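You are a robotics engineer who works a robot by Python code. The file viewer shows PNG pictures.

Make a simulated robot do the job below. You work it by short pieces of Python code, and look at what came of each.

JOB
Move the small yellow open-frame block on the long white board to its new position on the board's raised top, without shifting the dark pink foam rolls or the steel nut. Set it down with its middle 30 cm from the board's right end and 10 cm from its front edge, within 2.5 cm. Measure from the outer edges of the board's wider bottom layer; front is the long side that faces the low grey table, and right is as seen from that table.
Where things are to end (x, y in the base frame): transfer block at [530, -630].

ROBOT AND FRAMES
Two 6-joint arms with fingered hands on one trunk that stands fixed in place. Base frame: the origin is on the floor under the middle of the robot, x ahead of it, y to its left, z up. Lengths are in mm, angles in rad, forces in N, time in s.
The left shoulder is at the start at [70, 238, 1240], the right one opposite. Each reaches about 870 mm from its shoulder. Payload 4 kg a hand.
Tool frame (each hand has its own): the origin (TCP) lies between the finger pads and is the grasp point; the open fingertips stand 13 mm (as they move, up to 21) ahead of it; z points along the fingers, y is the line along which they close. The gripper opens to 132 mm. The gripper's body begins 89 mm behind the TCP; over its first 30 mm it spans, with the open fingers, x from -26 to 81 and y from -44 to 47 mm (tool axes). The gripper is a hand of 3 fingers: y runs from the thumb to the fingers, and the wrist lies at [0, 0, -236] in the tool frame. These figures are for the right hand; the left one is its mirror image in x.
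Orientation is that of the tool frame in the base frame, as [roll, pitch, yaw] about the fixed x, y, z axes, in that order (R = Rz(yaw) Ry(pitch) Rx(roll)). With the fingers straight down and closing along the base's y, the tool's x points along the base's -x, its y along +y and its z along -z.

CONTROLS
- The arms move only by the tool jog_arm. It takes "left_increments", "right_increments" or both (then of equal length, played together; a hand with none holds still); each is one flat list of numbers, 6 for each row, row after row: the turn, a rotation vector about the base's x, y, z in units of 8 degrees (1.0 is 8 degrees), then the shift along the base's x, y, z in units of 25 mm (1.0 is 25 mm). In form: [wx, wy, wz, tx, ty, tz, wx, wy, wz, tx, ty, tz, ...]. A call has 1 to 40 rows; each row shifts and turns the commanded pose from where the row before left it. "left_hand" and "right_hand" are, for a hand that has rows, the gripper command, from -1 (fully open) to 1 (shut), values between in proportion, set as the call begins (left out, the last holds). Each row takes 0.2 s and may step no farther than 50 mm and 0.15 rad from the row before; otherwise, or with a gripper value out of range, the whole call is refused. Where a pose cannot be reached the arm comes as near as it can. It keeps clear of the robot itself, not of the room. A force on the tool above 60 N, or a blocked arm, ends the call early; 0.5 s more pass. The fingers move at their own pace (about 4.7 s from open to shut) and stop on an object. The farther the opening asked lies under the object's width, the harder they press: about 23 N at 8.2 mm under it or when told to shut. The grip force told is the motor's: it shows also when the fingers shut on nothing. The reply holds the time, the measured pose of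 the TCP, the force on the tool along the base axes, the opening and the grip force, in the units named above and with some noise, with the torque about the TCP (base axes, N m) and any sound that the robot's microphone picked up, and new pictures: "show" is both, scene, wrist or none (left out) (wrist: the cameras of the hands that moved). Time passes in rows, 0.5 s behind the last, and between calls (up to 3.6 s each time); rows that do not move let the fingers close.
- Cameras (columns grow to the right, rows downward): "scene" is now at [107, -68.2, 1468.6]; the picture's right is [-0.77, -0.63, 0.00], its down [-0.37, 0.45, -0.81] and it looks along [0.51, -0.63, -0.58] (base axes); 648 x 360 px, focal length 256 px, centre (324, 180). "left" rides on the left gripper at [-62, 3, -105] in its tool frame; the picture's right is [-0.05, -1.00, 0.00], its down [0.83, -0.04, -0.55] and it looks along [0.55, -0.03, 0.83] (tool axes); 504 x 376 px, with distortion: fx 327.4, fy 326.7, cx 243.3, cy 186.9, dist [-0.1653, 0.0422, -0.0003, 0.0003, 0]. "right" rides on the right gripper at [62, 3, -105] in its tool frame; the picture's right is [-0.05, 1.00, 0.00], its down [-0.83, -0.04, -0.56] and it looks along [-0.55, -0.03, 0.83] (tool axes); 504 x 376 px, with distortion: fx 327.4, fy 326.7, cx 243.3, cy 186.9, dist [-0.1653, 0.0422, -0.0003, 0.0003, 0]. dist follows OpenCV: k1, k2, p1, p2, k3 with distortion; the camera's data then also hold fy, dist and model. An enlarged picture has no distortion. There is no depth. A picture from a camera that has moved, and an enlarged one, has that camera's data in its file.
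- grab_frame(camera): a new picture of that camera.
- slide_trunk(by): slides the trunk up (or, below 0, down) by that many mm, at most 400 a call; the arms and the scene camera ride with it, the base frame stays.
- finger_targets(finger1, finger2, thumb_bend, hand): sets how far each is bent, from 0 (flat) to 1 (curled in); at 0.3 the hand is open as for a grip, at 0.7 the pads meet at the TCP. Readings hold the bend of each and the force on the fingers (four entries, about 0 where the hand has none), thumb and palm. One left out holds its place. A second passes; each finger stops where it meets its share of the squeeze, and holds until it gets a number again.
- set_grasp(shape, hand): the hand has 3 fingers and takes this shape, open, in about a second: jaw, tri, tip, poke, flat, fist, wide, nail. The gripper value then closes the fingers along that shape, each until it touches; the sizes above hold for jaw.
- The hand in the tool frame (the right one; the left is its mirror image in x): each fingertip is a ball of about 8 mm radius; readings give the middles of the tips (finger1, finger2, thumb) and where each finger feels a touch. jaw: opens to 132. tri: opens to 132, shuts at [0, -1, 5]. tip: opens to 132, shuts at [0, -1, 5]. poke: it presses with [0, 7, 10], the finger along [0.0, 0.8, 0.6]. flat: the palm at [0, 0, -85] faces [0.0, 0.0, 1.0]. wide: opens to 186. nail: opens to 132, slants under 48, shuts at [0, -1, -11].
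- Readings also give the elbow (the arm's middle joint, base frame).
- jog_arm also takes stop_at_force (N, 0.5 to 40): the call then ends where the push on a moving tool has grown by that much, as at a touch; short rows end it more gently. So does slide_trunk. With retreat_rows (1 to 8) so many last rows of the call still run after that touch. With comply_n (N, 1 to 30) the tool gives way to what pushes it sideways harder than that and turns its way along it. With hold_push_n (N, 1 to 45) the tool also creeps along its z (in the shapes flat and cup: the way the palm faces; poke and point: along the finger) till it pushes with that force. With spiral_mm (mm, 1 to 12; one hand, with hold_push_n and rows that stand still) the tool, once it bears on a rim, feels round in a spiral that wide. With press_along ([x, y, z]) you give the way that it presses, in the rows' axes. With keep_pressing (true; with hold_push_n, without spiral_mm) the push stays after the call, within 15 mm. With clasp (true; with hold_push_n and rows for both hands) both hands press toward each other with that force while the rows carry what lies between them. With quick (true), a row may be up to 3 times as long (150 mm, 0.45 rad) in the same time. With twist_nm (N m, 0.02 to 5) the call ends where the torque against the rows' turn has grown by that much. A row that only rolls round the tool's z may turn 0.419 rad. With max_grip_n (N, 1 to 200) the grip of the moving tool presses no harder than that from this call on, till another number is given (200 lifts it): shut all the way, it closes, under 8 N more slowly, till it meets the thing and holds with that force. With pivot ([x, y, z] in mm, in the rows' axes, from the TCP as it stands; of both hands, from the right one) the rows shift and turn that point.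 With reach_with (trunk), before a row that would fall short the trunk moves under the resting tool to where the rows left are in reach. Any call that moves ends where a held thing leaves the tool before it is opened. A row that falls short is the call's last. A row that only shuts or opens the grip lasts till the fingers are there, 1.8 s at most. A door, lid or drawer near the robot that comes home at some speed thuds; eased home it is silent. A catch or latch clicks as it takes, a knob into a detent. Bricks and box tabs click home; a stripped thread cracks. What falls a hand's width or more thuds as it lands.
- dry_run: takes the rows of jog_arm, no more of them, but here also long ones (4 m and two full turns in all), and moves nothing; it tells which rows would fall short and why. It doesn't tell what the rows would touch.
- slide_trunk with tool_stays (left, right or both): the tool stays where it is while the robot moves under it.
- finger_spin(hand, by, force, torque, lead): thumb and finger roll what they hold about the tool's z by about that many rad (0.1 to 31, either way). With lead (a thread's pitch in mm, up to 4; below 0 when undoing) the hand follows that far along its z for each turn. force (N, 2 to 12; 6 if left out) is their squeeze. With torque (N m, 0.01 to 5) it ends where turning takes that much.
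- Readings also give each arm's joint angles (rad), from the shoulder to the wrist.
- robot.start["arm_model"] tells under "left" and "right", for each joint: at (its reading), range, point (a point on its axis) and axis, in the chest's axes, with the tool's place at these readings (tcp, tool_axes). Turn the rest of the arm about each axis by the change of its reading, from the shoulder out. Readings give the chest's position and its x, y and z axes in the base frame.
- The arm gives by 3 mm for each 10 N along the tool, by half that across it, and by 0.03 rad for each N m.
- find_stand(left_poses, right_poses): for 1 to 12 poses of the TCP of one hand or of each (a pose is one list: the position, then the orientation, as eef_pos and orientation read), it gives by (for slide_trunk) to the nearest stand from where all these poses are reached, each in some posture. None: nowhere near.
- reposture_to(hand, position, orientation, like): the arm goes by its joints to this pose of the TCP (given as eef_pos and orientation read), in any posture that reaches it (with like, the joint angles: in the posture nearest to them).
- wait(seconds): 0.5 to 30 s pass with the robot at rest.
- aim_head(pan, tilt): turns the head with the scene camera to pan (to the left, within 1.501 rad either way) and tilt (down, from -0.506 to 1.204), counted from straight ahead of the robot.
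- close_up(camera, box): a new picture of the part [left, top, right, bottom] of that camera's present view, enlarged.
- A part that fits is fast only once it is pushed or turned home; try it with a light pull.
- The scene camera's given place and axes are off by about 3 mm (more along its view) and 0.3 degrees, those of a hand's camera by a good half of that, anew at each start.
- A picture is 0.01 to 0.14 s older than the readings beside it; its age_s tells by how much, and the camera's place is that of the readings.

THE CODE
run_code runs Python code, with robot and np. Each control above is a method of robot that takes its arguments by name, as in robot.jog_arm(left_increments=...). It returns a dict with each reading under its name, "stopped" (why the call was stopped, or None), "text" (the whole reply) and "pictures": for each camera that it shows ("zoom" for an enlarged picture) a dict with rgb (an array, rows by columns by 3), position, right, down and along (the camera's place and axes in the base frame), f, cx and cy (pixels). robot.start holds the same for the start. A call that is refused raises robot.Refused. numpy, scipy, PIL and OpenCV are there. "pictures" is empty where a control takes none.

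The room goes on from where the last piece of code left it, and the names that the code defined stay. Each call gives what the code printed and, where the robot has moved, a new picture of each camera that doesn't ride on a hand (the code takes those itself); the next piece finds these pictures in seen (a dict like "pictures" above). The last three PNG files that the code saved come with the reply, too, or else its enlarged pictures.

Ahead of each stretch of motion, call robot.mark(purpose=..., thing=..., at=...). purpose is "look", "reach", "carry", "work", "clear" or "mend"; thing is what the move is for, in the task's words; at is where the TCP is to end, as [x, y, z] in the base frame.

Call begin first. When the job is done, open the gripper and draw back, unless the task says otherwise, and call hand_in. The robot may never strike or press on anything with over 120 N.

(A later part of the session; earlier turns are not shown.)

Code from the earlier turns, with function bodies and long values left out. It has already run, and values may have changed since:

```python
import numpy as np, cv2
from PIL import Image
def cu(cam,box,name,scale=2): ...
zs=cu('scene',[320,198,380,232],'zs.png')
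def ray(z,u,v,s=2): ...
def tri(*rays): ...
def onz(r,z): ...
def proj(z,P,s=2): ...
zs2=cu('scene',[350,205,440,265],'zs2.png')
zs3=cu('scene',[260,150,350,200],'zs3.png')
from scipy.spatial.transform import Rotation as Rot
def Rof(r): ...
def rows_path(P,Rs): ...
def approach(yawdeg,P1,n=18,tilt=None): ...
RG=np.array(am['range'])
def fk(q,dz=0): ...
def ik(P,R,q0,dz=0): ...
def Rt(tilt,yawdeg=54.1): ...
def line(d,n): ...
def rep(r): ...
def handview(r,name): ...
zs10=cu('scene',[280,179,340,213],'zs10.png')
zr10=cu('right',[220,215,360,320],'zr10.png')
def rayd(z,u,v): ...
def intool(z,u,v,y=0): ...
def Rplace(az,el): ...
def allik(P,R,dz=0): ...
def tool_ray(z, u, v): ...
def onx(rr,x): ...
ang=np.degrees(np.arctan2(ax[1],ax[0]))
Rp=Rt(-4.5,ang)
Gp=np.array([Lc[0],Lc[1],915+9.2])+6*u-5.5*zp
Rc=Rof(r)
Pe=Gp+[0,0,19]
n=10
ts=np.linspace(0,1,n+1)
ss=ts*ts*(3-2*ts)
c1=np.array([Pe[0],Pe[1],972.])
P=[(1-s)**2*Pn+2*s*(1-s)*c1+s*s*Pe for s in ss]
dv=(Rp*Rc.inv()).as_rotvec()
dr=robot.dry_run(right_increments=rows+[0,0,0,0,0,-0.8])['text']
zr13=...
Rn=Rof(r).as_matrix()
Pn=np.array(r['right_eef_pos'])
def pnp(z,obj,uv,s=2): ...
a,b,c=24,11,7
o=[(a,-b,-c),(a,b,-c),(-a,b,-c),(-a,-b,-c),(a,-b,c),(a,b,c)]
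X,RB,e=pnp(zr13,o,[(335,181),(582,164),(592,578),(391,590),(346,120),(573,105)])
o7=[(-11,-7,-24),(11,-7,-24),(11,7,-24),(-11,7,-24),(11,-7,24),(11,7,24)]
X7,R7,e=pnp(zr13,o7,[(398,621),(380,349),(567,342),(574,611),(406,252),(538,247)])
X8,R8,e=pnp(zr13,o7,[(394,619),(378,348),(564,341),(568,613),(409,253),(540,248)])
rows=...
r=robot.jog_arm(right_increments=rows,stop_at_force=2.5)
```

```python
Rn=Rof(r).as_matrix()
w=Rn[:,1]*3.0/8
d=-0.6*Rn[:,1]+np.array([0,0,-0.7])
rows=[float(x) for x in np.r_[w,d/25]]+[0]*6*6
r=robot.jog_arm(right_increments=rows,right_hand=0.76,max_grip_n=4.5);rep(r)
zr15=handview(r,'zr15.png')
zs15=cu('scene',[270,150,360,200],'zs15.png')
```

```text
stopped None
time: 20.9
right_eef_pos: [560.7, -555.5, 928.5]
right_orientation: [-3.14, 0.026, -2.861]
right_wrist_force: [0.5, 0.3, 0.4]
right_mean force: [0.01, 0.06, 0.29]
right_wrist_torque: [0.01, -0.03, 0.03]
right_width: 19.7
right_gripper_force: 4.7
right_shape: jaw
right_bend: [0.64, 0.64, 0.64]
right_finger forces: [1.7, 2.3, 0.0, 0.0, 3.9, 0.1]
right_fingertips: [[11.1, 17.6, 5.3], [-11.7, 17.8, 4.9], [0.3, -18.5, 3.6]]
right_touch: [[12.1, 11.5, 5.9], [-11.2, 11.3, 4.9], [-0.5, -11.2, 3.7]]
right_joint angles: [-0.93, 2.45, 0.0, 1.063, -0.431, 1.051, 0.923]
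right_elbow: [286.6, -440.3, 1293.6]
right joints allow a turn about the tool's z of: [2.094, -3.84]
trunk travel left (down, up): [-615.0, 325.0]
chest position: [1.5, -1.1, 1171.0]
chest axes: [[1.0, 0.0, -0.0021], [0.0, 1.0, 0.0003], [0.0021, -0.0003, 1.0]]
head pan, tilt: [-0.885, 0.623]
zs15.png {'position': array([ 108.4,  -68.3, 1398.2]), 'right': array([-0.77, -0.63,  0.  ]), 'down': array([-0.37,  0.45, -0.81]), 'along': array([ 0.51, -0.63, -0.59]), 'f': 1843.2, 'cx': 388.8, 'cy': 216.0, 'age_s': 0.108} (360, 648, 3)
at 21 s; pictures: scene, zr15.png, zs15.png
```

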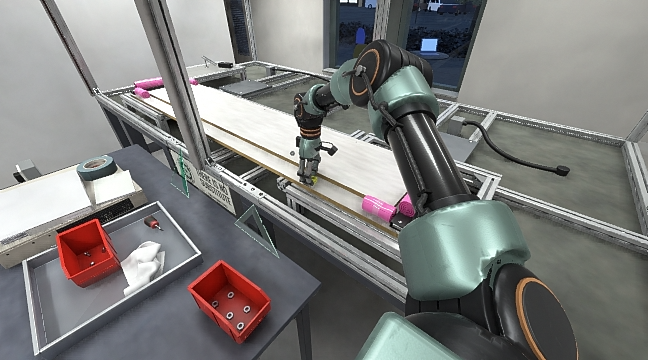

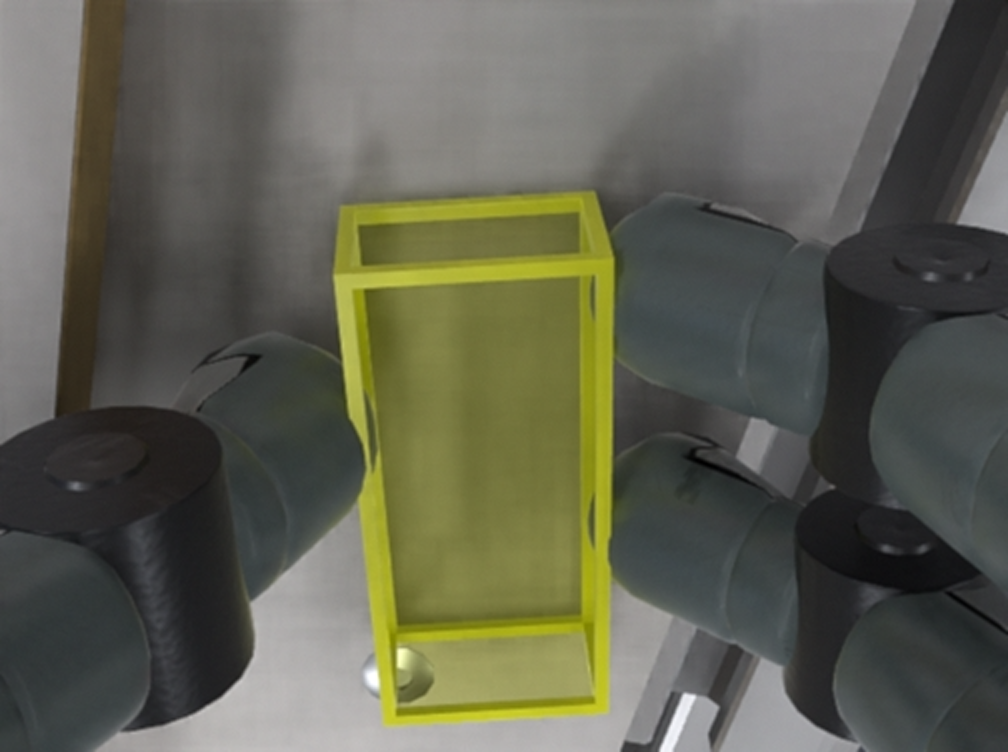

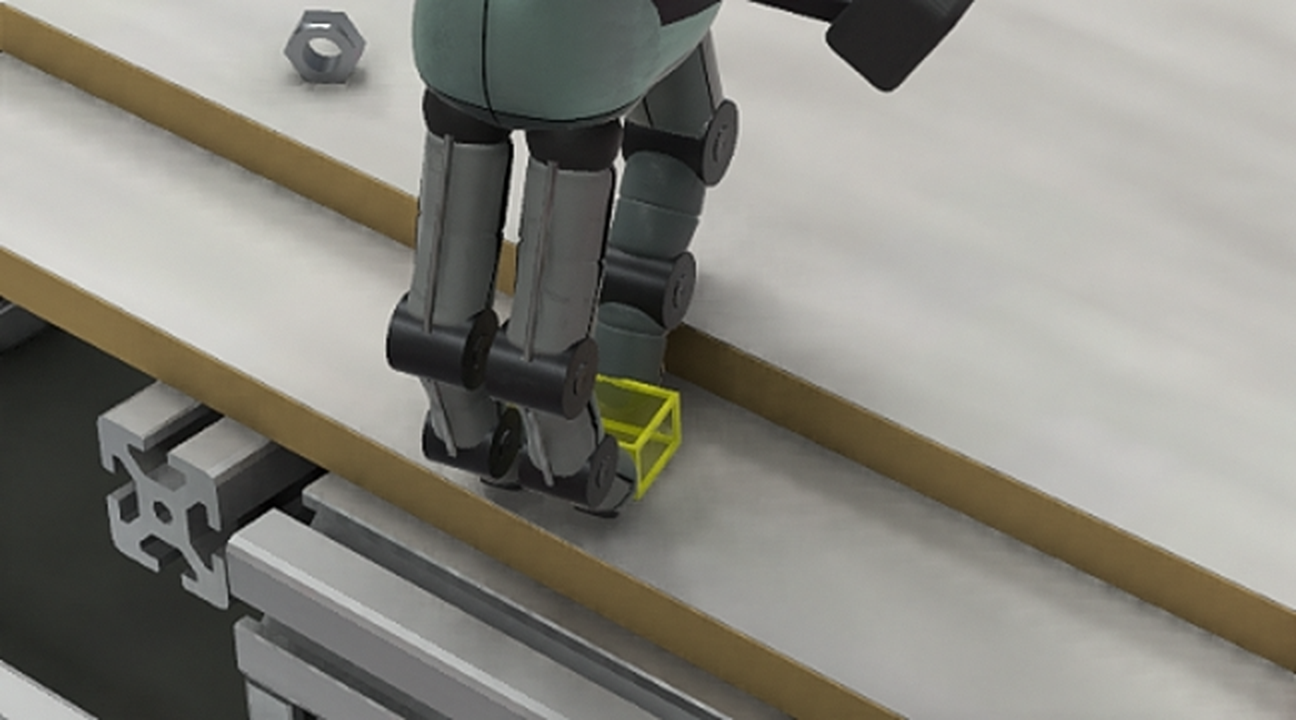

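```python
Rc=Rof(r);Rn=Rc.as_matrix();Pn=np.array(r['right_eef_pos']);qn=np.array(r['right_joint angles'])
X,RB,e=pnp(zr15,o,[(333,274),(614,257),(609,713),(384,725),(340,206),(595,191)])
print('block in tool',Rn.T@(X-Pn),Rn.T@RB,e,Rn.T@(zr15['position']-Pn))
DZ=-69.3
Rq=Rplace(-63,4.5);Mq=Rq.as_matrix()
Pq=np.array([528.5,-628.3,0])-Mq@[-6,0,7.5];Pq[2]=929.5+30.5+9
n=26
ts=np.linspace(0,1,n+1);sm=lambda t:np.clip(t,0,1)**2*(3-2*np.clip(t,0,1))
c1=Pn+[0,0,75];c2=Pq+[0,0,28]
sp=sm(ts)*0.45+0.55*(1-(1-ts)**2)*sm(ts*6)**0.5
P=[(1-s)**3*Pn+3*s*(1-s)**2*c1+3*s*s*(1-s)*c2+s**3*Pq for s in sp]
qa,_=ik(Pn,Rc,qn,DZ);qb,e=ik(Pq,Rq,np.array([-1,2.4,0,1.85,-2.7,1.48,1.15]),DZ);print(qa,qb,e)
def plan(lead):
    # pitch about the closing line and yaw about the vertical, on their own clocks
    Rs=[]
    tot=-63-(ang)  # yaw
    for t in ts:
        s=sm((t-0.06)/0.94);a_=s+lead*s*(1-s);b_=s-lead*s*(1-s)
        Rs.append(Rot.from_rotvec([0,0,np.radians(tot)*b_])*Rc*Rot.from_rotvec([0,-np.radians(90-4.5-1.49)*a_,0]))
    q=qa;qs=[]
    for p_,R_ in zip(P,Rs):
        q,e=ik(p_,R_,q,DZ);qs.append(q)
    qs=np.array(qs);return Rs,qs
for lead in (-0.9,-0.6,-0.3,0,0.3,0.6,0.9):
    Rs,qs=plan(lead)
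    print(lead,np.minimum(qs-RG[:,0],RG[:,1]-qs).min(0),np.abs(np.diff(qs,axis=0)).max().round(2),np.degrees((Rs[-1]*Rq.inv()).magnitude()).round(2))
```

```text
block in tool [-7.68  1.59  7.09] [[ 1.   -0.01  0.03]
 [ 0.01  1.   -0.03]
 [-0.03  0.03  1.  ]] 0.5086911248529304 [  61.06    4.48 -106.53]
[-0.95  2.45  0.    1.05 -0.42  1.05  0.91] [-1.01  2.41  0.    1.85 -2.69  1.51  1.17] 2.5199782214118356e-12
-0.9 [ 0.14  0.11 -0.    0.6   0.18  0.5  -1.31] 0.25 179.93
-0.6 [ 0.14  0.11 -0.    0.57  0.14  0.5  -1.31] 0.25 179.93
-0.3 [ 0.21  0.11 -0.    0.53 -0.95  0.62 -0.15] 0.32 179.93
0 [ 0.21  0.11 -0.    0.52 -0.95  0.67 -0.33] 0.35 179.93
0.3 [ 0.21  0.11 -0.    0.52 -0.95  0.69 -0.41] 0.35 179.93
0.6 [ 0.14  0.11 -0.    0.52 -0.44  0.5  -1.31] 0.51 179.93
0.9 [ 0.14  0.11 -0.    0.54 -0.62  0.5  -1.31] 1.18 179.93
at 21 s; pictures: none, as the robot has not moved
```

```python
def plan(lead):
    Rs=[];tot=-63-(ang-180)
    for t in ts:
        s=sm((t-0.06)/0.94);a_=s+lead*s*(1-s);b_=s-lead*s*(1-s)
        Rs.append(Rot.from_rotvec([0,0,np.radians(tot)*b_])*Rc*Rot.from_rotvec([0,np.radians(90-4.5-1.49+2.98)*a_,0]))
    q=qa;qs=[]
    for p_,R_ in zip(P,Rs):
        q,e=ik(p_,R_,q,DZ);qs.append(q)
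    return Rs,np.array(qs)
for sg in (1,-1):
    print(sg,(Rc*Rot.from_rotvec([0,sg*np.radians(85),0])).as_matrix().T)
print(Mq.T)
```

```text
1 [[-0.11 -0.03  0.99]
 [-0.28  0.96 -0.  ]
 [-0.95 -0.28 -0.11]]
-1 [[-0.06 -0.02 -1.  ]
 [-0.28  0.96 -0.  ]
 [ 0.96  0.28 -0.06]]
[[ 0.04 -0.07  1.  ]
 [-0.89 -0.45 -0.  ]
 [ 0.45 -0.89 -0.08]]
at 21 s; pictures: none, as the robot has not moved
```

```python
for lead in (-0.9,-0.6,-0.3,0,0.3,0.6,0.9):
    Rs,qs=plan(lead)
    print(lead,np.minimum(qs-RG[:,0],RG[:,1]-qs).min(0),np.abs(np.diff(qs,axis=0)).max().round(2),np.degrees((Rs[-1]*Rq.inv()).magnitude()).round(2))
import itertools
def grid(xr,yr,zr_): return np.array(list(itertools.product(np.linspace(*xr,3),np.linspace(*yr,5),np.linspace(*zr_,8))))
parts={'hand':grid((-28,28),(-47,47),(-138,13)),'box':grid((-46,-25),(-30,20),(-140,-88)),'flange':grid((-35,35),(-35,35),(-190,-138)),'wrist':grid((-50,50),(-50,50),(-290,-190)),'block':grid((-30.5,18),(-11,11),(0.5,14.5))}
def height(p):
    x,y=p[:,0],p[:,1]
    h=np.where(y<-589,930,np.where(y<-527,915,np.where(y<-490,900,845)))
    h=np.where((x<372)&(y<-532),965,h);h=np.where((abs(x-698)<15)&(abs(y+613)<15),950,h);return h
def clear(P,Rs):
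    for k,g in parts.items():
        print(k,np.array([ (lambda w:(w[:,2]-height(w)).min())(p_+R_.apply(g)) for p_,R_ in zip(P,Rs)]).round())
Rs,qs=plan(0.6);clear(P,Rs)
print(np.array(P).T)
```

```text
-0.9 [ 0.14  0.1  -0.    0.63  0.18  0.5   1.83] 0.24 0.24
-0.6 [ 0.14  0.05 -0.    0.65  0.18  0.5   1.83] 0.22 0.24
-0.3 [ 0.14 -0.03 -0.    0.67  0.18  0.5   1.83] 0.2 0.24
0 [ 0.08 -0.1  -0.    0.67  0.18  0.5   1.83] 0.19 0.24
0.3 [-0.07 -0.17 -0.    0.52  0.18  0.43  1.83] 0.18 0.24
0.6 [-1.72 -0.24 -0.   -1.51  1.81  0.15  2.09] 0.27 0.24
0.9 [-0.44 -0.25 -0.    0.15  0.18  0.14  1.81] 0.39 0.24
hand [-15. -11.  -2.   9.  18.  23.  27.  29.  30.  31.  31.  30.  29.  28.  27.  25.  23.  21.  20.  18.  16.  14.  13.  12.  11.  10.  10.]
box [102. 106. 115. 125. 133. 136. 138. 137. 133. 128. 121. 113. 103.  93.  83.  73.  63.  54.  56.  49.  43.  27.  23.  19.  17.  16.  15.]
flange [136. 139. 149. 160. 170. 176. 180. 182. 184. 178. 169. 158. 146. 133. 135. 122. 109.  97. 119. 131. 123.  95.  55.  51.  47.  46.  45.]
wrist [187. 191. 200. 212. 220. 223. 231. 232. 227. 217. 205. 189. 187. 170. 193. 177. 171. 155. 141. 129. 118. 109. 102.  96.  92.  90.  89.]
block [-1.  2. 12. 23. 31. 36. 39. 40. 43. 40. 42. 28. 27. 25. 24. 22. 20. 19. 17. 15. 13. 12. 10.  9.  8.  8.  7.]
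[[ 560.7   560.67  560.31  559.25  557.56  555.77  553.7   551.37  548.86  546.22  543.53  540.87  538.3   535.9   533.7   531.75  530.07  528.68  527.57
   526.73  526.13  525.73  525.5   525.38  525.33  525.32  525.32]
 [-555.5  -555.56 -556.23 -558.22 -561.4  -564.78 -568.67 -573.04 -577.78 -582.75 -587.8  -592.81 -597.63 -602.16 -606.3  -609.97 -613.12 -615.74 -617.83
  -619.41 -620.53 -621.28 -621.72 -621.95 -622.03 -622.06 -622.06]
 [ 928.5   932.3   941.46  952.39  961.93  968.62  974.19  978.82  982.5   985.24  987.11  988.16  988.46  988.12  987.22  985.87  984.17  982.24  980.17
   978.06  976.    974.09  972.39  970.97  969.9   969.23  969.  ]]
at 21 s; pictures: none, as the robot has not moved
```

```python
Rs,qs=plan(-0.8);clear(P,Rs)
rows=rows_path(P,Rs);a_=np.array(rows).reshape(-1,6);mx=np.linalg.norm(a_[:,:3],axis=1).max()*np.radians(8);print(mx)
dr=robot.dry_run(right_increments=rows+[0,0,0,0,0,-0.4])['text'];print(dr)
if 'every row' in dr and mx<0.15:
    robot.mark(purpose='mend',thing='small yellow open-frame block',at=[float(Pq[0]),float(Pq[1]),961.])
    r=robot.jog_arm(right_increments=rows);rep(r)
    zr16=handview(r,'zr16.png')
    zs16=cu('scene',[285,140,375,190],'zs16.png')
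```

```text
hand [-15. -11.  -2.   9.  19.  25.  31.  35.  38.  40.  40.  45.  46.  46.  45.  30.  27.  23.  20.  17.  15.  13.  12.  11.  10.  10.  10.]
box [102. 106. 115. 126. 135. 142. 147. 150. 152. 153. 152. 150. 145. 139. 131. 127. 111.  99.  86.  72.  59.  47.  36.  27.  21.  16.  15.]
flange [136. 139. 149. 160. 169. 176. 182. 187. 190. 193. 199. 200. 196. 200. 196. 185. 172. 157. 141. 124. 106.  90.  75.  63.  53.  47.  45.]
wrist [187. 191. 200. 211. 221. 228. 234. 239. 242. 244. 252. 249. 255. 248. 258. 248. 235. 219. 201. 194. 171. 149. 129. 113. 100.  92.  89.]
block [-1.  2. 11. 22. 32. 39. 44. 35. 39. 43. 42. 43. 43. 42. 41. 28. 24. 21. 17. 15. 12. 10.  9.  8.  8.  8.  7.]
0.144947200383704
every row is in reach
right fingertips at the last pose, as now bent (base frame): [[513.0, -635.0, 971.0], [512.0, -634.0, 947.0], [544.0, -617.0, 959.0]]
stopped None
time: 26.5
right_eef_pos: [526.1, -620.3, 968.5]
right_orientation: [-3.137, -1.489, -1.107]
right_wrist_force: [0.0, 0.1, -0.3]
right_wrist_torque: [0.0, 0.03, -0.01]
right_width: 19.3
right_gripper_force: 4.0
right_shape: jaw
right_bend: [0.64, 0.65, 0.64]
right_finger forces: [1.5, 2.4, 0.0, 0.1, 4.0, 0.0]
right_fingertips: [[11.1, 17.6, 5.3], [-12.3, 16.9, 5.7], [0.3, -18.5, 3.6]]
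right_touch: [[12.6, 10.8, 5.0], [-10.7, 10.8, 5.0], [0.5, -9.9, 4.3]]
right_joint angles: [-0.997, 2.412, 0.0, 1.857, -2.684, 1.51, 1.169]
right_elbow: [288.3, -449.1, 1273.8]
right joints allow a turn about the tool's z of: [1.745, -4.189]
trunk travel left (down, up): [-615.0, 325.0]
chest position: [1.5, -0.9, 1171.0]
chest axes: [[1.0, 0.0, -0.002], [0.0, 1.0, 0.0], [0.002, 0.0, 1.0]]
head pan, tilt: [-0.885, 0.623]
zs16.png {'position': array([ 108.4,  -68. , 1398.2]), 'right': array([-0.77, -0.63,  0.  ]), 'down': array([-0.37,  0.45, -0.81]), 'along': array([ 0.51, -0.63, -0.58]), 'f': 1843.2, 'cx': 280.8, 'cy': 288.0, 'age_s': 0.091} (360, 648, 3)
at 27 s; pictures: scene, zr16.png, zs16.png
```

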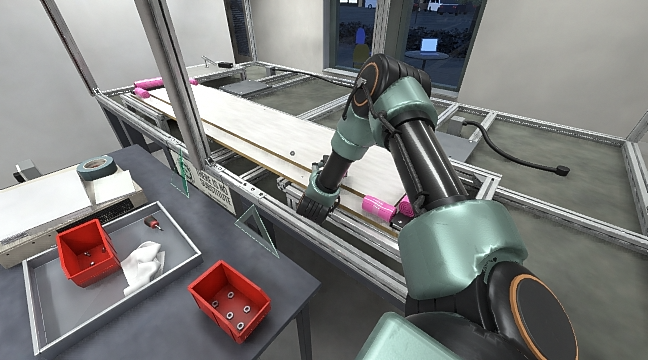

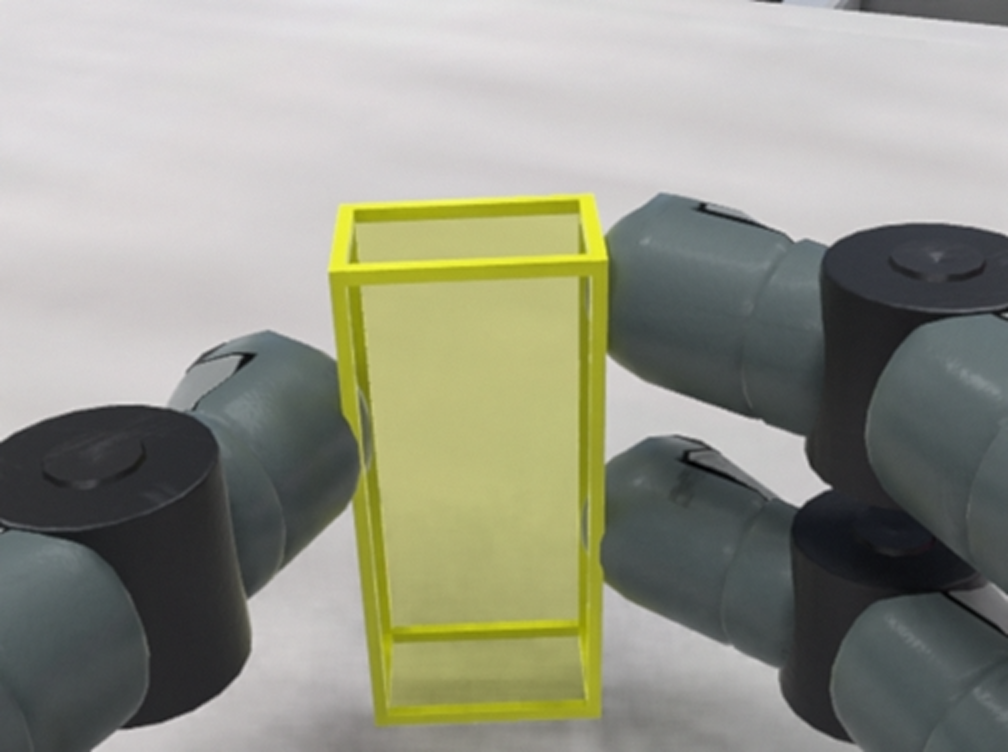

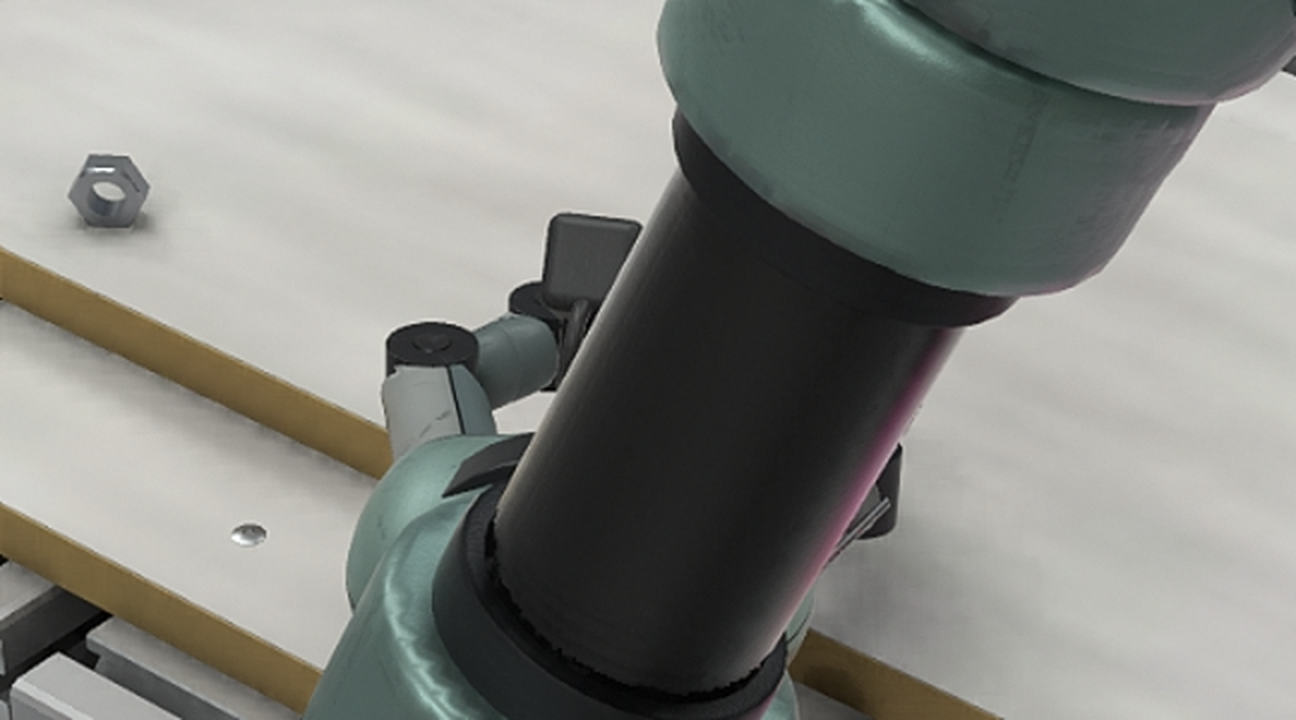

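```python
Rc=Rof(r);Rn=Rc.as_matrix();Pn=np.array(r['right_eef_pos'])
X,RB,e=pnp(zr16,o,[(329,273),(608,260),(601,718),(375,726),(338,204),(594,193)])
print('block',X,RB.T,e,'in tool',Rn.T@(X-Pn),Rn.T@(zr16['position']-Pn))
print([X+RB@[-24,sy*11,sz*7] for sy in(-1,1) for sz in(-1,1)])
print('tilt',np.degrees(np.arccos(RB[2,0])))
# raised top's height from its front edge, seen from opposite sides
def plane(z,a,b):
    o1,d1=ray(z,*a);_,d2=ray(z,*b);n_=np.cross(d1,d2);return n_/np.linalg.norm(n_),o1
PL=[plane(zr10,(0,246),(343,1)),plane(zs10,(381,0),(1295,470)),plane(zr13,(124,0),(90,400)),plane(zs16,(0,245),(1003,718))]
A_=np.array([n_[1:] for n_,o1 in PL]);b_=np.array([n_@o1-n_[0]*540 for n_,o1 in PL]);print(np.linalg.lstsq(A_,b_,rcond=None)[0])
g=robot.grab_frame(camera='right')['pictures']['right']
Image.fromarray(g['rgb']).resize((1008,752),Image.LANCZOS).save('r16.png')
zs17=cu('scene',[260,150,420,240],'zs17.png')
```

```text
block [ 529.42 -627.92  961.64] [[ 0.01 -0.06  1.  ]
 [-0.89 -0.46 -0.01]
 [ 0.46 -0.88 -0.06]] 0.39128055592672695 in tool [-6.16  0.48  8.83] [  62.26    3.49 -104.6 ]
[array([ 535.6 , -615.3 ,  938.22]), array([ 542.1 , -627.67,  937.45]), array([ 516.12, -625.51,  937.91]), array([ 522.62, -637.89,  937.14])]
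tilt 3.297545302902234
[-588.95  930.9 ]
zs17.png {'position': array([ 108.4,  -68. , 1398.2]), 'right': array([-0.77, -0.63,  0.  ]), 'down': array([-0.37,  0.45, -0.81]), 'along': array([ 0.51, -0.63, -0.58]), 'f': 1024.0, 'cx': 260.0, 'cy': 120.0, 'age_s': 0.091} (360, 648, 3)
at 27 s; pictures: r16.png, zs17.png
```

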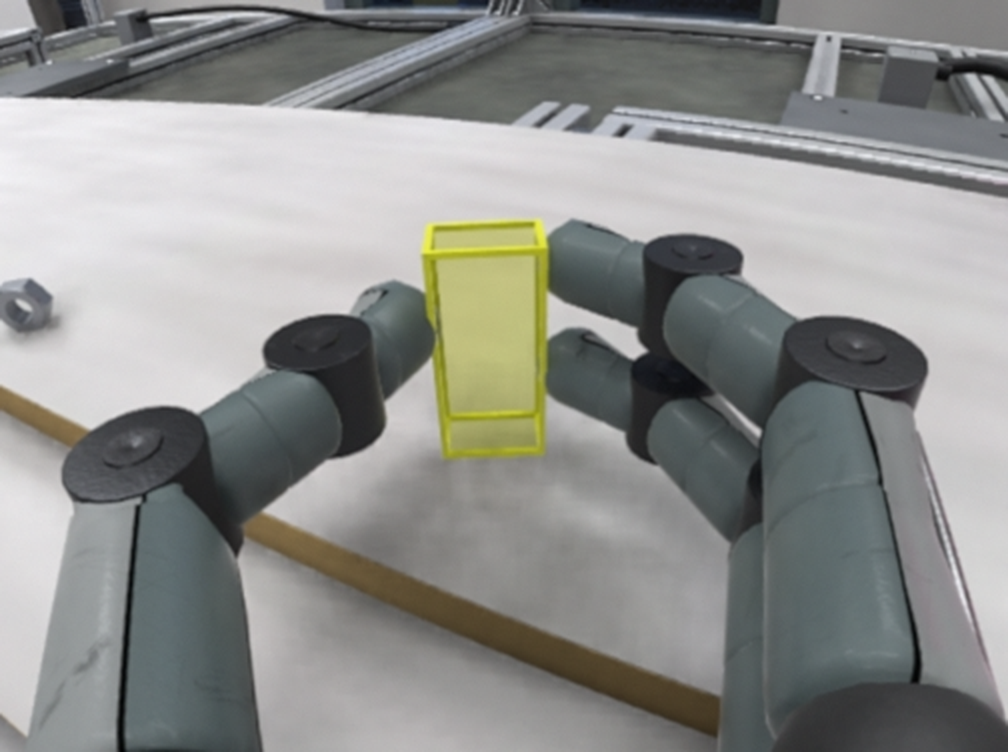

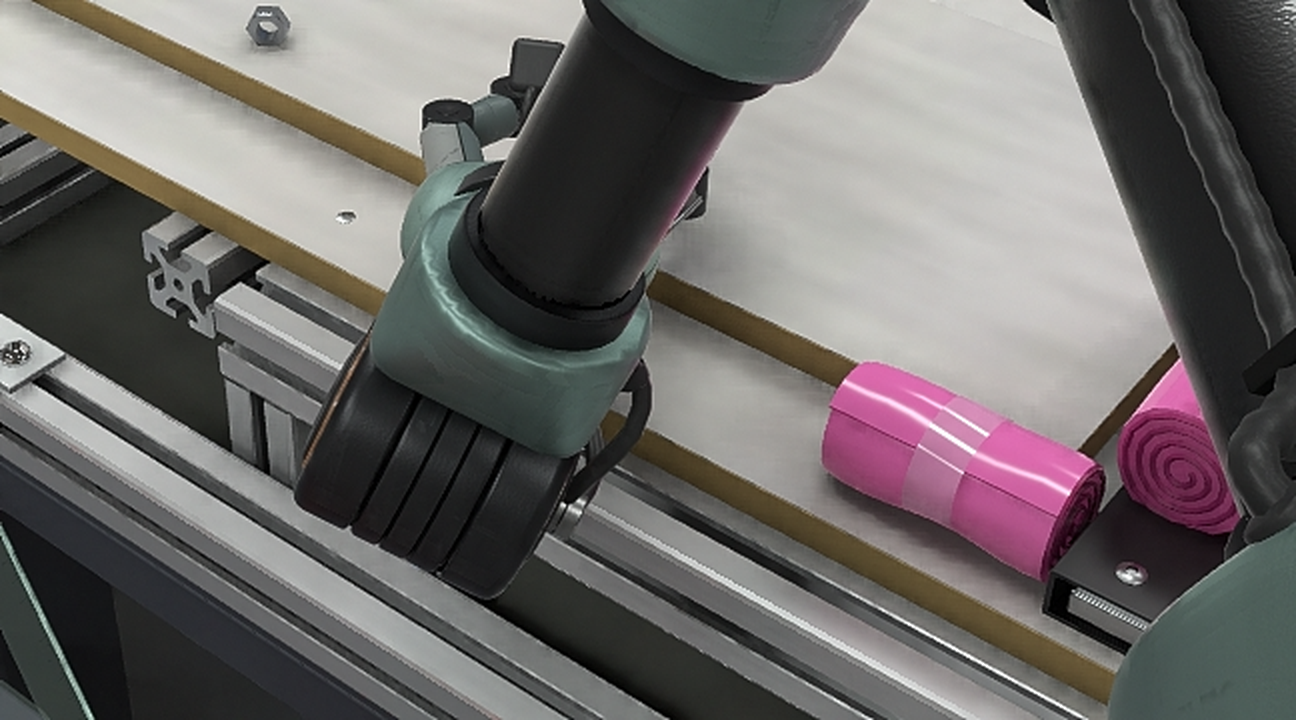

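```python
rows=[]
for dz,da in zip((1.5,1.7,1.4,1.0,.7),(.4,.4,.3,0,0)): rows+=[float(x) for x in np.r_[Rn[:,1]*da/8,0,0,-dz/25]]
r=robot.jog_arm(right_increments=rows,stop_at_force=2.0);rep(r)
zr18=handview(r,'zr18.png')
zr19=cu('right',[200,180,296,252],'zr19.png')
```

```text
stopped None
time: 27.7
right_eef_pos: [526.4, -621.7, 964.7]
right_orientation: [-3.093, -1.51, -1.153]
right_wrist_force: [-0.2, 0.5, -0.6]
right_wrist_torque: [0.01, -0.03, 0.01]
right_width: 19.3
right_gripper_force: 4.4
right_shape: jaw
right_bend: [0.64, 0.65, 0.64]
right_finger forces: [1.5, 2.4, 0.0, 0.1, 4.0, 0.0]
right_fingertips: [[11.1, 17.6, 5.3], [-12.3, 16.9, 5.7], [0.3, -18.5, 3.6]]
right_touch: [[12.0, 10.7, 5.6], [-11.1, 11.7, 4.5], [-0.4, -11.4, 4.0]]
right_joint angles: [-1.035, 2.433, 0.0, 1.838, -2.681, 1.525, 1.204]
right_elbow: [292.6, -444.9, 1266.6]
right joints allow a turn about the tool's z of: [1.745, -4.189]
trunk travel left (down, up): [-615.0, 325.0]
chest position: [1.5, -0.9, 1171.0]
chest axes: [[1.0, 0.0, -0.002], [0.0, 1.0, 0.0001], [0.002, -0.0001, 1.0]]
head pan, tilt: [-0.885, 0.623]
zr19.png {'position': array([ 477.3, -531.7, 1031.4]), 'right': array([-0.89, -0.45, -0.05]), 'down': array([-0.23,  0.56, -0.8 ]), 'along': array([ 0.39, -0.7 , -0.6 ]), 'f': 1690.1, 'cx': 227.3, 'cy': 35.6, 'age_s': 0.097} (376, 504, 3)
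at 28 s; pictures: scene, zr18.png, zr19.png
```

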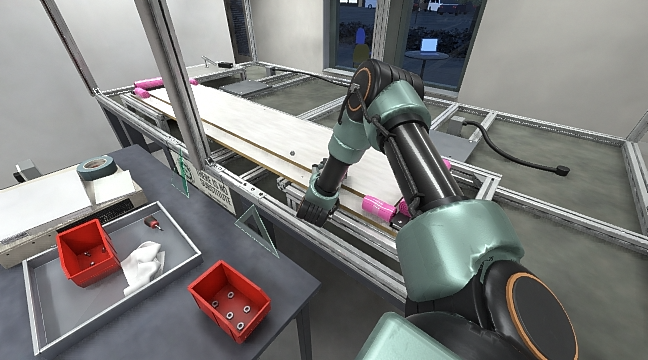

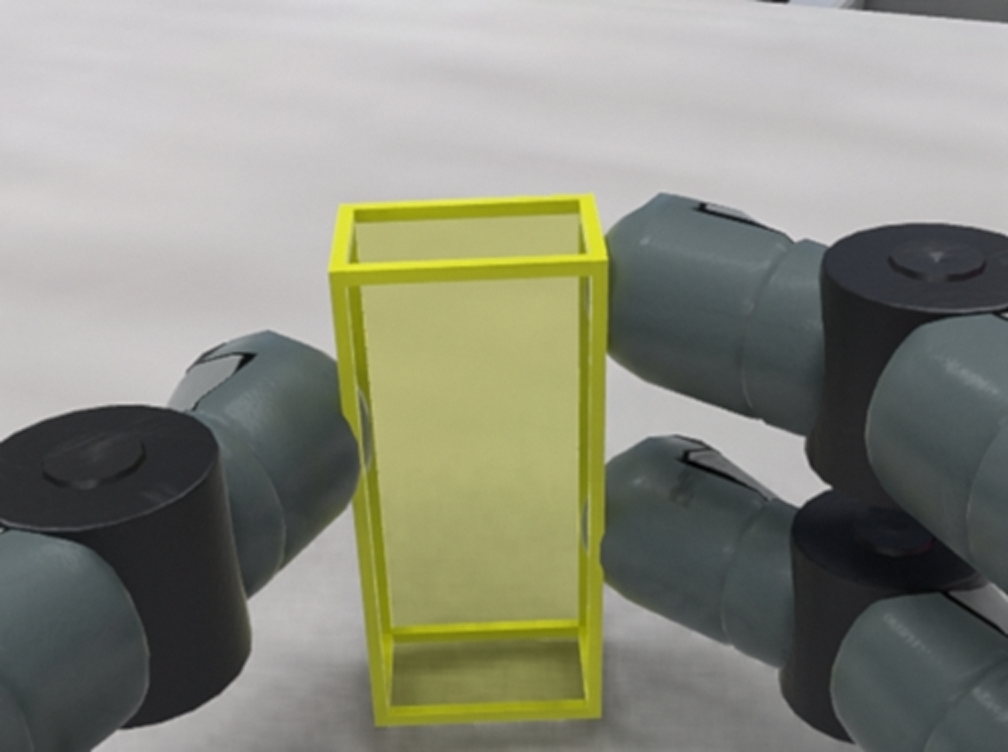

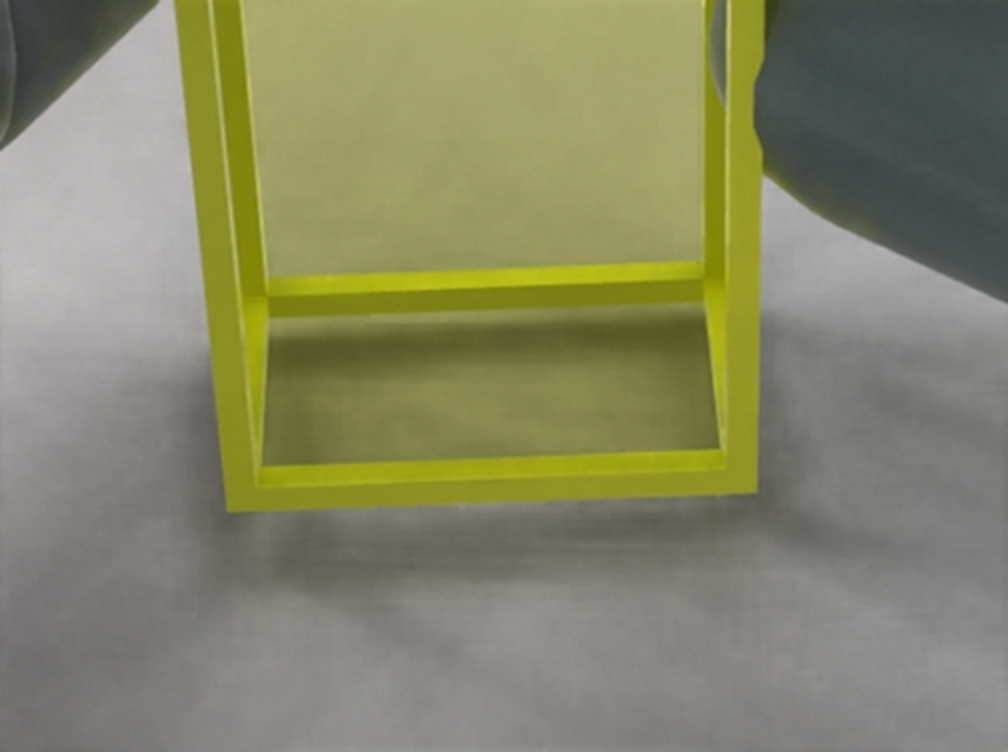

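```python
for q_ in ([-0.887,2.417,0,1.119,-0.45,0.997,0.927],[-0.997,2.412,0,1.857,-2.684,1.51,1.169],r['right_joint angles']): print(fk(np.array(q_),DZ)[0])
r=robot.jog_arm(right_increments=[0,0,0,0,0,-1.0/25,0,0,0,0,0,-0.7/25],stop_at_force=2.0);rep(r)
zr20=cu('right',[200,180,296,252],'zr20.png')
if r['right_width']>17:
    robot.mark(purpose='clear',thing='small yellow open-frame block',at=[float(x) for x in r['right_eef_pos']])
    r=robot.jog_arm(right_increments=[0]*6*4,right_hand=0.35);rep(r)
zr21=handview(r,'zr21.png')
```

```text
[ 559.15 -553.12  932.03]
[ 524.57 -620.14  971.23]
[ 525.25 -620.13  966.39]
stopped None
time: 28.6
right_eef_pos: [526.8, -622.6, 961.8]
right_orientation: [-3.099, -1.512, -1.148]
right_wrist_force: [-0.1, 1.2, 2.0]
right_wrist_torque: [-0.03, -0.01, 0.03]
right_width: 19.3
right_gripper_force: 4.9
right_shape: jaw
right_bend: [0.64, 0.65, 0.64]
right_finger forces: [1.3, 2.4, 0.1, 0.0, 4.2, 0.0]
right_fingertips: [[11.1, 17.6, 5.3], [-12.3, 16.9, 5.7], [0.3, -18.5, 3.6]]
right_touch: [[12.2, 11.3, 5.2], [-10.9, 10.9, 6.0], [-0.3, -11.3, 4.2]]
right_joint angles: [-1.044, 2.435, 0.0, 1.833, -2.681, 1.524, 1.21]
right_elbow: [296.6, -445.5, 1268.3]
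right joints allow a turn about the tool's z of: [1.745, -4.189]
trunk travel left (down, up): [-615.0, 325.0]
chest position: [1.2, -0.7, 1171.0]
chest axes: [[1.0, 0.0, -0.0018], [0.0, 1.0, -0.0001], [0.0018, 0.0001, 1.0]]
head pan, tilt: [-0.885, 0.623]
zr20.png {'position': array([ 478.3, -532.6, 1027.7]), 'right': array([-0.89, -0.45, -0.06]), 'down': array([-0.23,  0.56, -0.8 ]), 'along': array([ 0.39, -0.7 , -0.6 ]), 'f': 1690.1, 'cx': 227.3, 'cy': 35.6, 'age_s': 0.112} (376, 504, 3)
stopped None
time: 30.3
right_eef_pos: [526.9, -621.5, 959.9]
right_orientation: [-3.092, -1.51, -1.151]
right_wrist_force: [-1.1, 0.2, 0.5]
right_mean force: [0.13, 0.16, 0.51]
right_wrist_torque: [-0.01, -0.02, 0.02]
right_width: 42.0
right_gripper_force: 0.1
right_shape: jaw
right_bend: [0.57, 0.57, 0.57]
right_finger forces: [0.1, 0.0, 0.0, 0.0, 0.1, 0.0]
right_fingertips: [[11.8, 28.6, 4.6], [-12.3, 29.3, 5.3], [-0.3, -29.6, 4.2]]
right_joint angles: [-1.044, 2.435, 0.0, 1.833, -2.681, 1.524, 1.21]
right_elbow: [296.6, -445.5, 1268.3]
right joints allow a turn about the tool's z of: [1.745, -4.189]
trunk travel left (down, up): [-615.0, 325.0]
chest position: [1.4, -0.9, 1171.0]
chest axes: [[1.0, 0.0, -0.002], [0.0, 1.0, 0.0001], [0.002, -0.0001, 1.0]]
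head pan, tilt: [-0.885, 0.623]
at 30 s; pictures: scene, zr20.png, zr21.png
```

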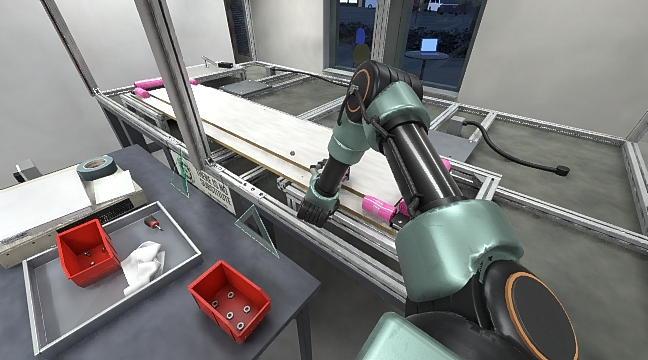

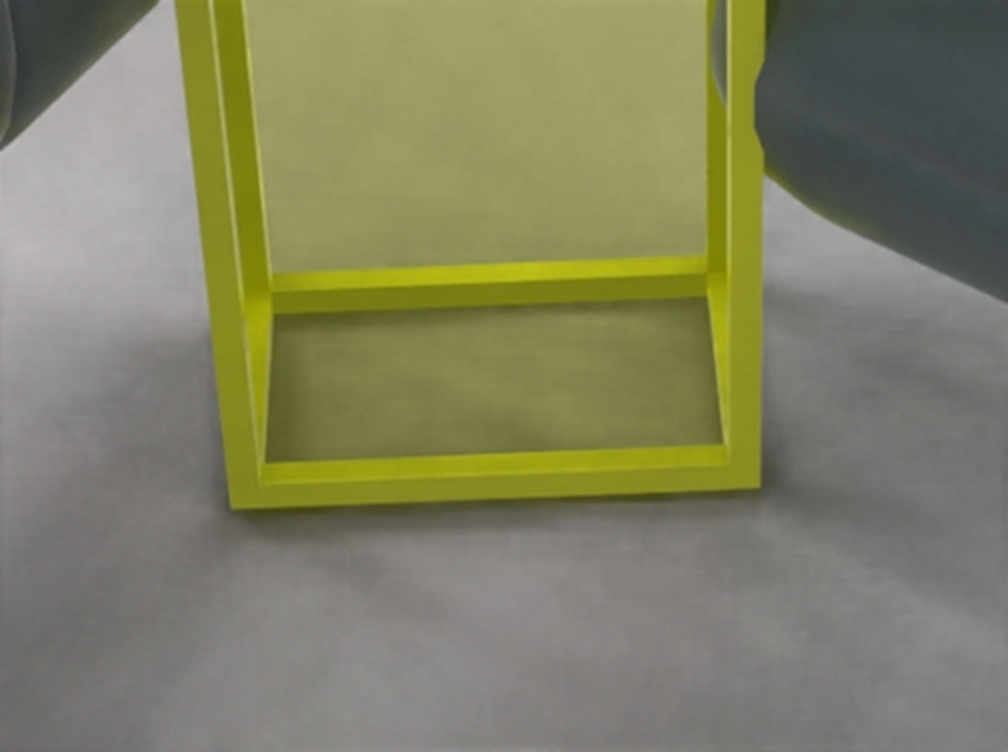

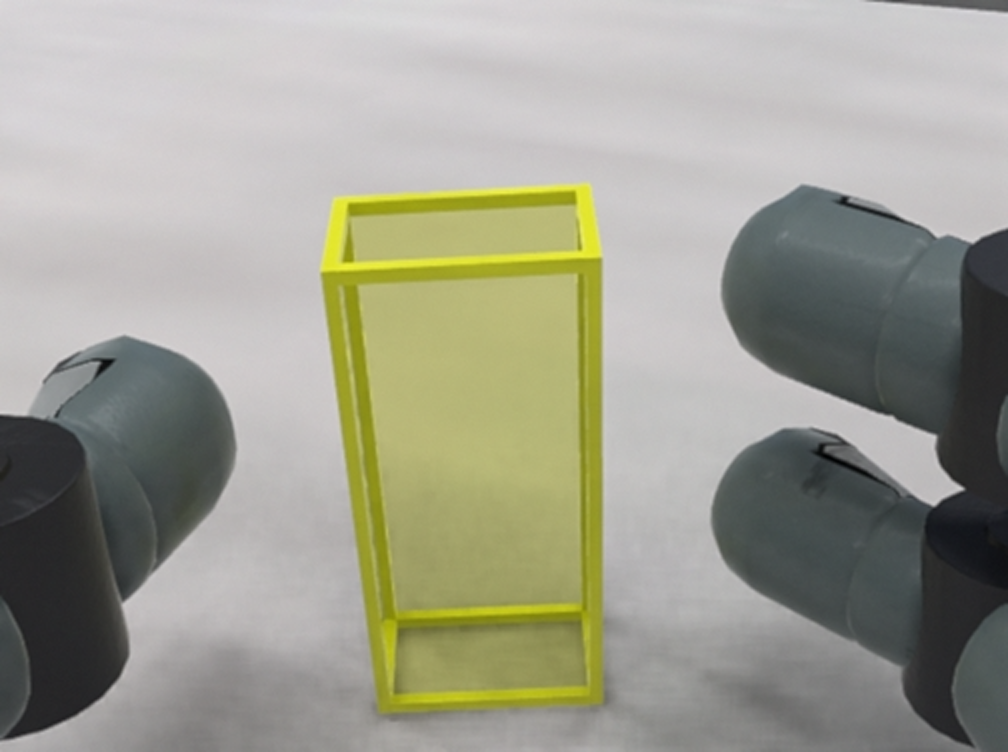

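```python
Pn=np.array(r['right_eef_pos']);Rn=Rof(r).as_matrix()
X,RB,e=pnp(zr21,o,[(320,273),(602,257),(605,704),(378,713),(332,197),(590,183)]);print('block',X,np.degrees(np.arccos(RB[2,0])),e)
for d in ([-18,35,105],[-10,20,105],[0,0,105],[0,0,85]):
    rows=line(d,11)
    dr=robot.dry_run(right_increments=rows)['text'];print(d,dr)
    if 'every row' in dr:
        robot.mark(purpose='clear',thing='small yellow open-frame block',at=[float(x) for x in Pn+d])
        r=robot.jog_arm(right_increments=rows,right_hand=-0.7);rep(r);break
g=robot.grab_frame(camera='right')['pictures']['right']
Image.fromarray(g['rgb']).resize((1008,752),Image.LANCZOS).save('r22.png')
zs22=cu('scene',[270,140,440,236],'zs22.png')
```

```text
block [ 528.86 -627.75  955.19] 0.268894584991433 0.74511415100676
[-18, 35, 105] every row is in reach
right fingertips at the last pose, as now bent (base frame): [[485.0, -605.0, 1078.0], [484.0, -604.0, 1054.0], [537.0, -577.0, 1066.0]]
stopped None
time: 32.8
right_eef_pos: [506.9, -587.5, 1065.3]
right_orientation: [-3.101, -1.509, -1.145]
right_wrist_force: [-0.8, 1.5, -0.7]
right_wrist_torque: [-0.03, -0.02, 0.02]
right_width: 112.2
right_gripper_force: 0.0
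right_shape: jaw
right_bend: [0.36, 0.36, 0.36]
right_finger forces: [0.0, 0.0, 0.1, 0.0, 0.0, 0.1]
right_fingertips: [[10.7, 63.6, 6.5], [-12.4, 64.1, 5.5], [0.5, -64.9, 4.1]]
right_joint angles: [-0.642, 2.311, 0.0, 2.101, -2.686, 1.637, 0.927]
right_elbow: [223.0, -475.4, 1325.0]
right joints allow a turn about the tool's z of: [2.094, -3.84]
trunk travel left (down, up): [-615.0, 325.0]
chest position: [1.7, -0.1, 1168.9]
chest axes: [[1.0, 0.0, -0.0017], [0.0, 1.0, 0.0001], [0.0017, -0.0001, 1.0]]
head pan, tilt: [-0.885, 0.623]
zs22.png {'position': array([ 107.9,  -68. , 1398.3]), 'right': array([-0.77, -0.63,  0.  ]), 'down': array([-0.37,  0.45, -0.81]), 'along': array([ 0.51, -0.63, -0.58]), 'f': 960.0, 'cx': 207.8, 'cy': 150.0, 'age_s': 0.106} (360, 648, 3)
at 33 s; pictures: scene, r22.png, zs22.png
```

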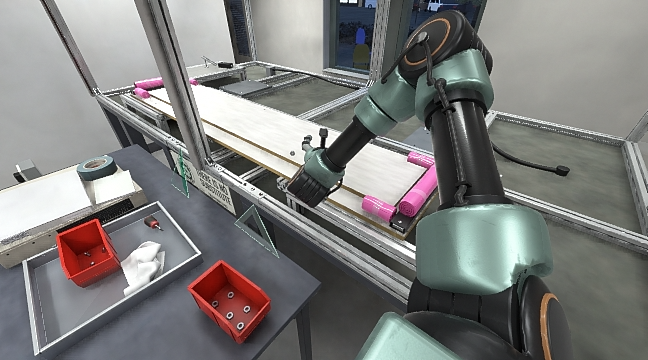

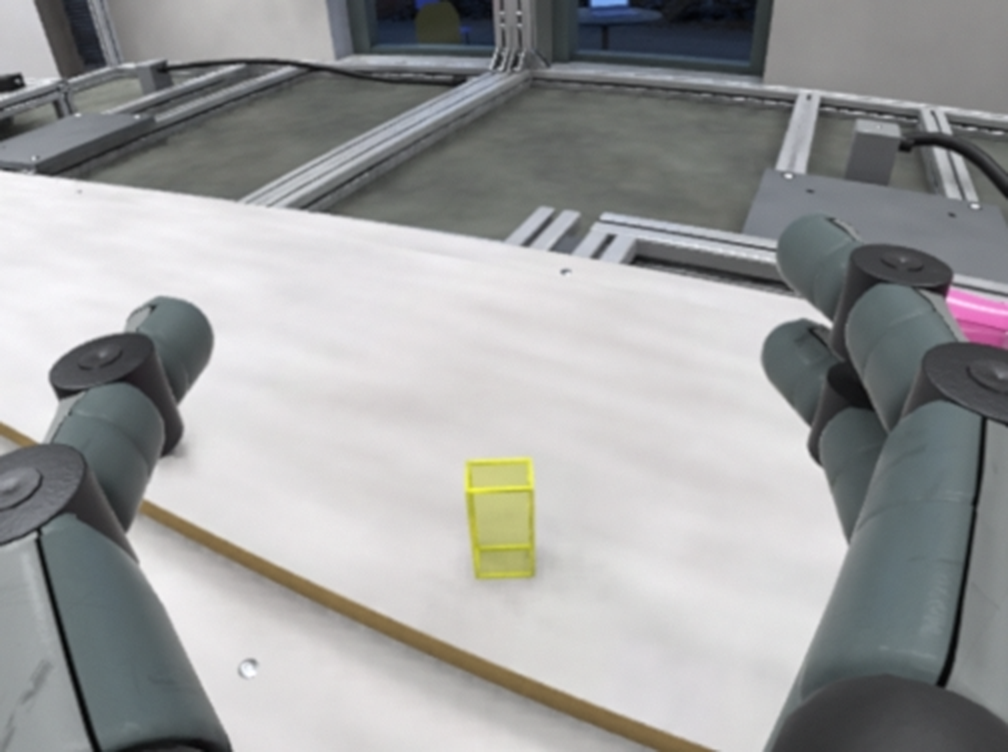

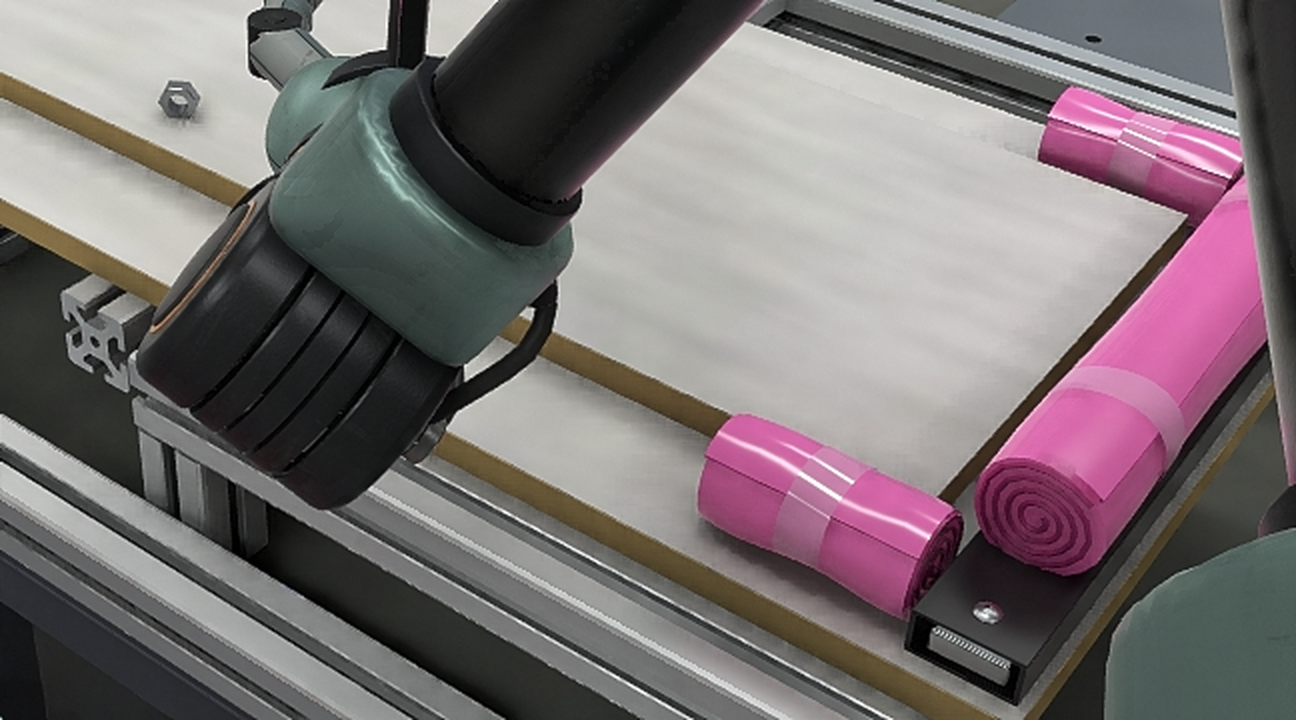

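```python
ft=np.mean([onz(rayd(g,u_/2-.25,v_/2-.25),930.7) for u_,v_ in [(475,579),(536,578),(534,549),(476,550)]],0)
cn=onz(ray(zs2,695,601),914.7)
print('block',ft,'corner',cn,'from right end',ft[0]-cn[0],'from front',cn[1]-ft[1])
print('nut',onz(ray(zs3,486,283),940),onz(ray(zs22,179,99),940))
print('short roll',onz(ray(zs,865,452),947),onz(ray(zs22,705,455),947))
print('long roll',onz(ray(zs2,728,280),957),onz(ray(zs22,1036,517),957))
```

```text
block [ 529.24 -627.56  930.7 ] corner [ 227.34 -527.    914.7 ] from right end 301.8977229402152 from front 100.55268245842387
nut [ 701.24 -615.89  940.  ] [ 701.92 -615.88  940.  ]
short roll [ 362.39 -545.21  947.  ] [ 362.72 -545.25  947.  ]
long roll [ 252.03 -578.18  957.  ] [ 252.54 -578.52  957.  ]
at 33 s; pictures: none, as the robot has not moved
```

Request:
hand_in()

```text
Handed in.
```

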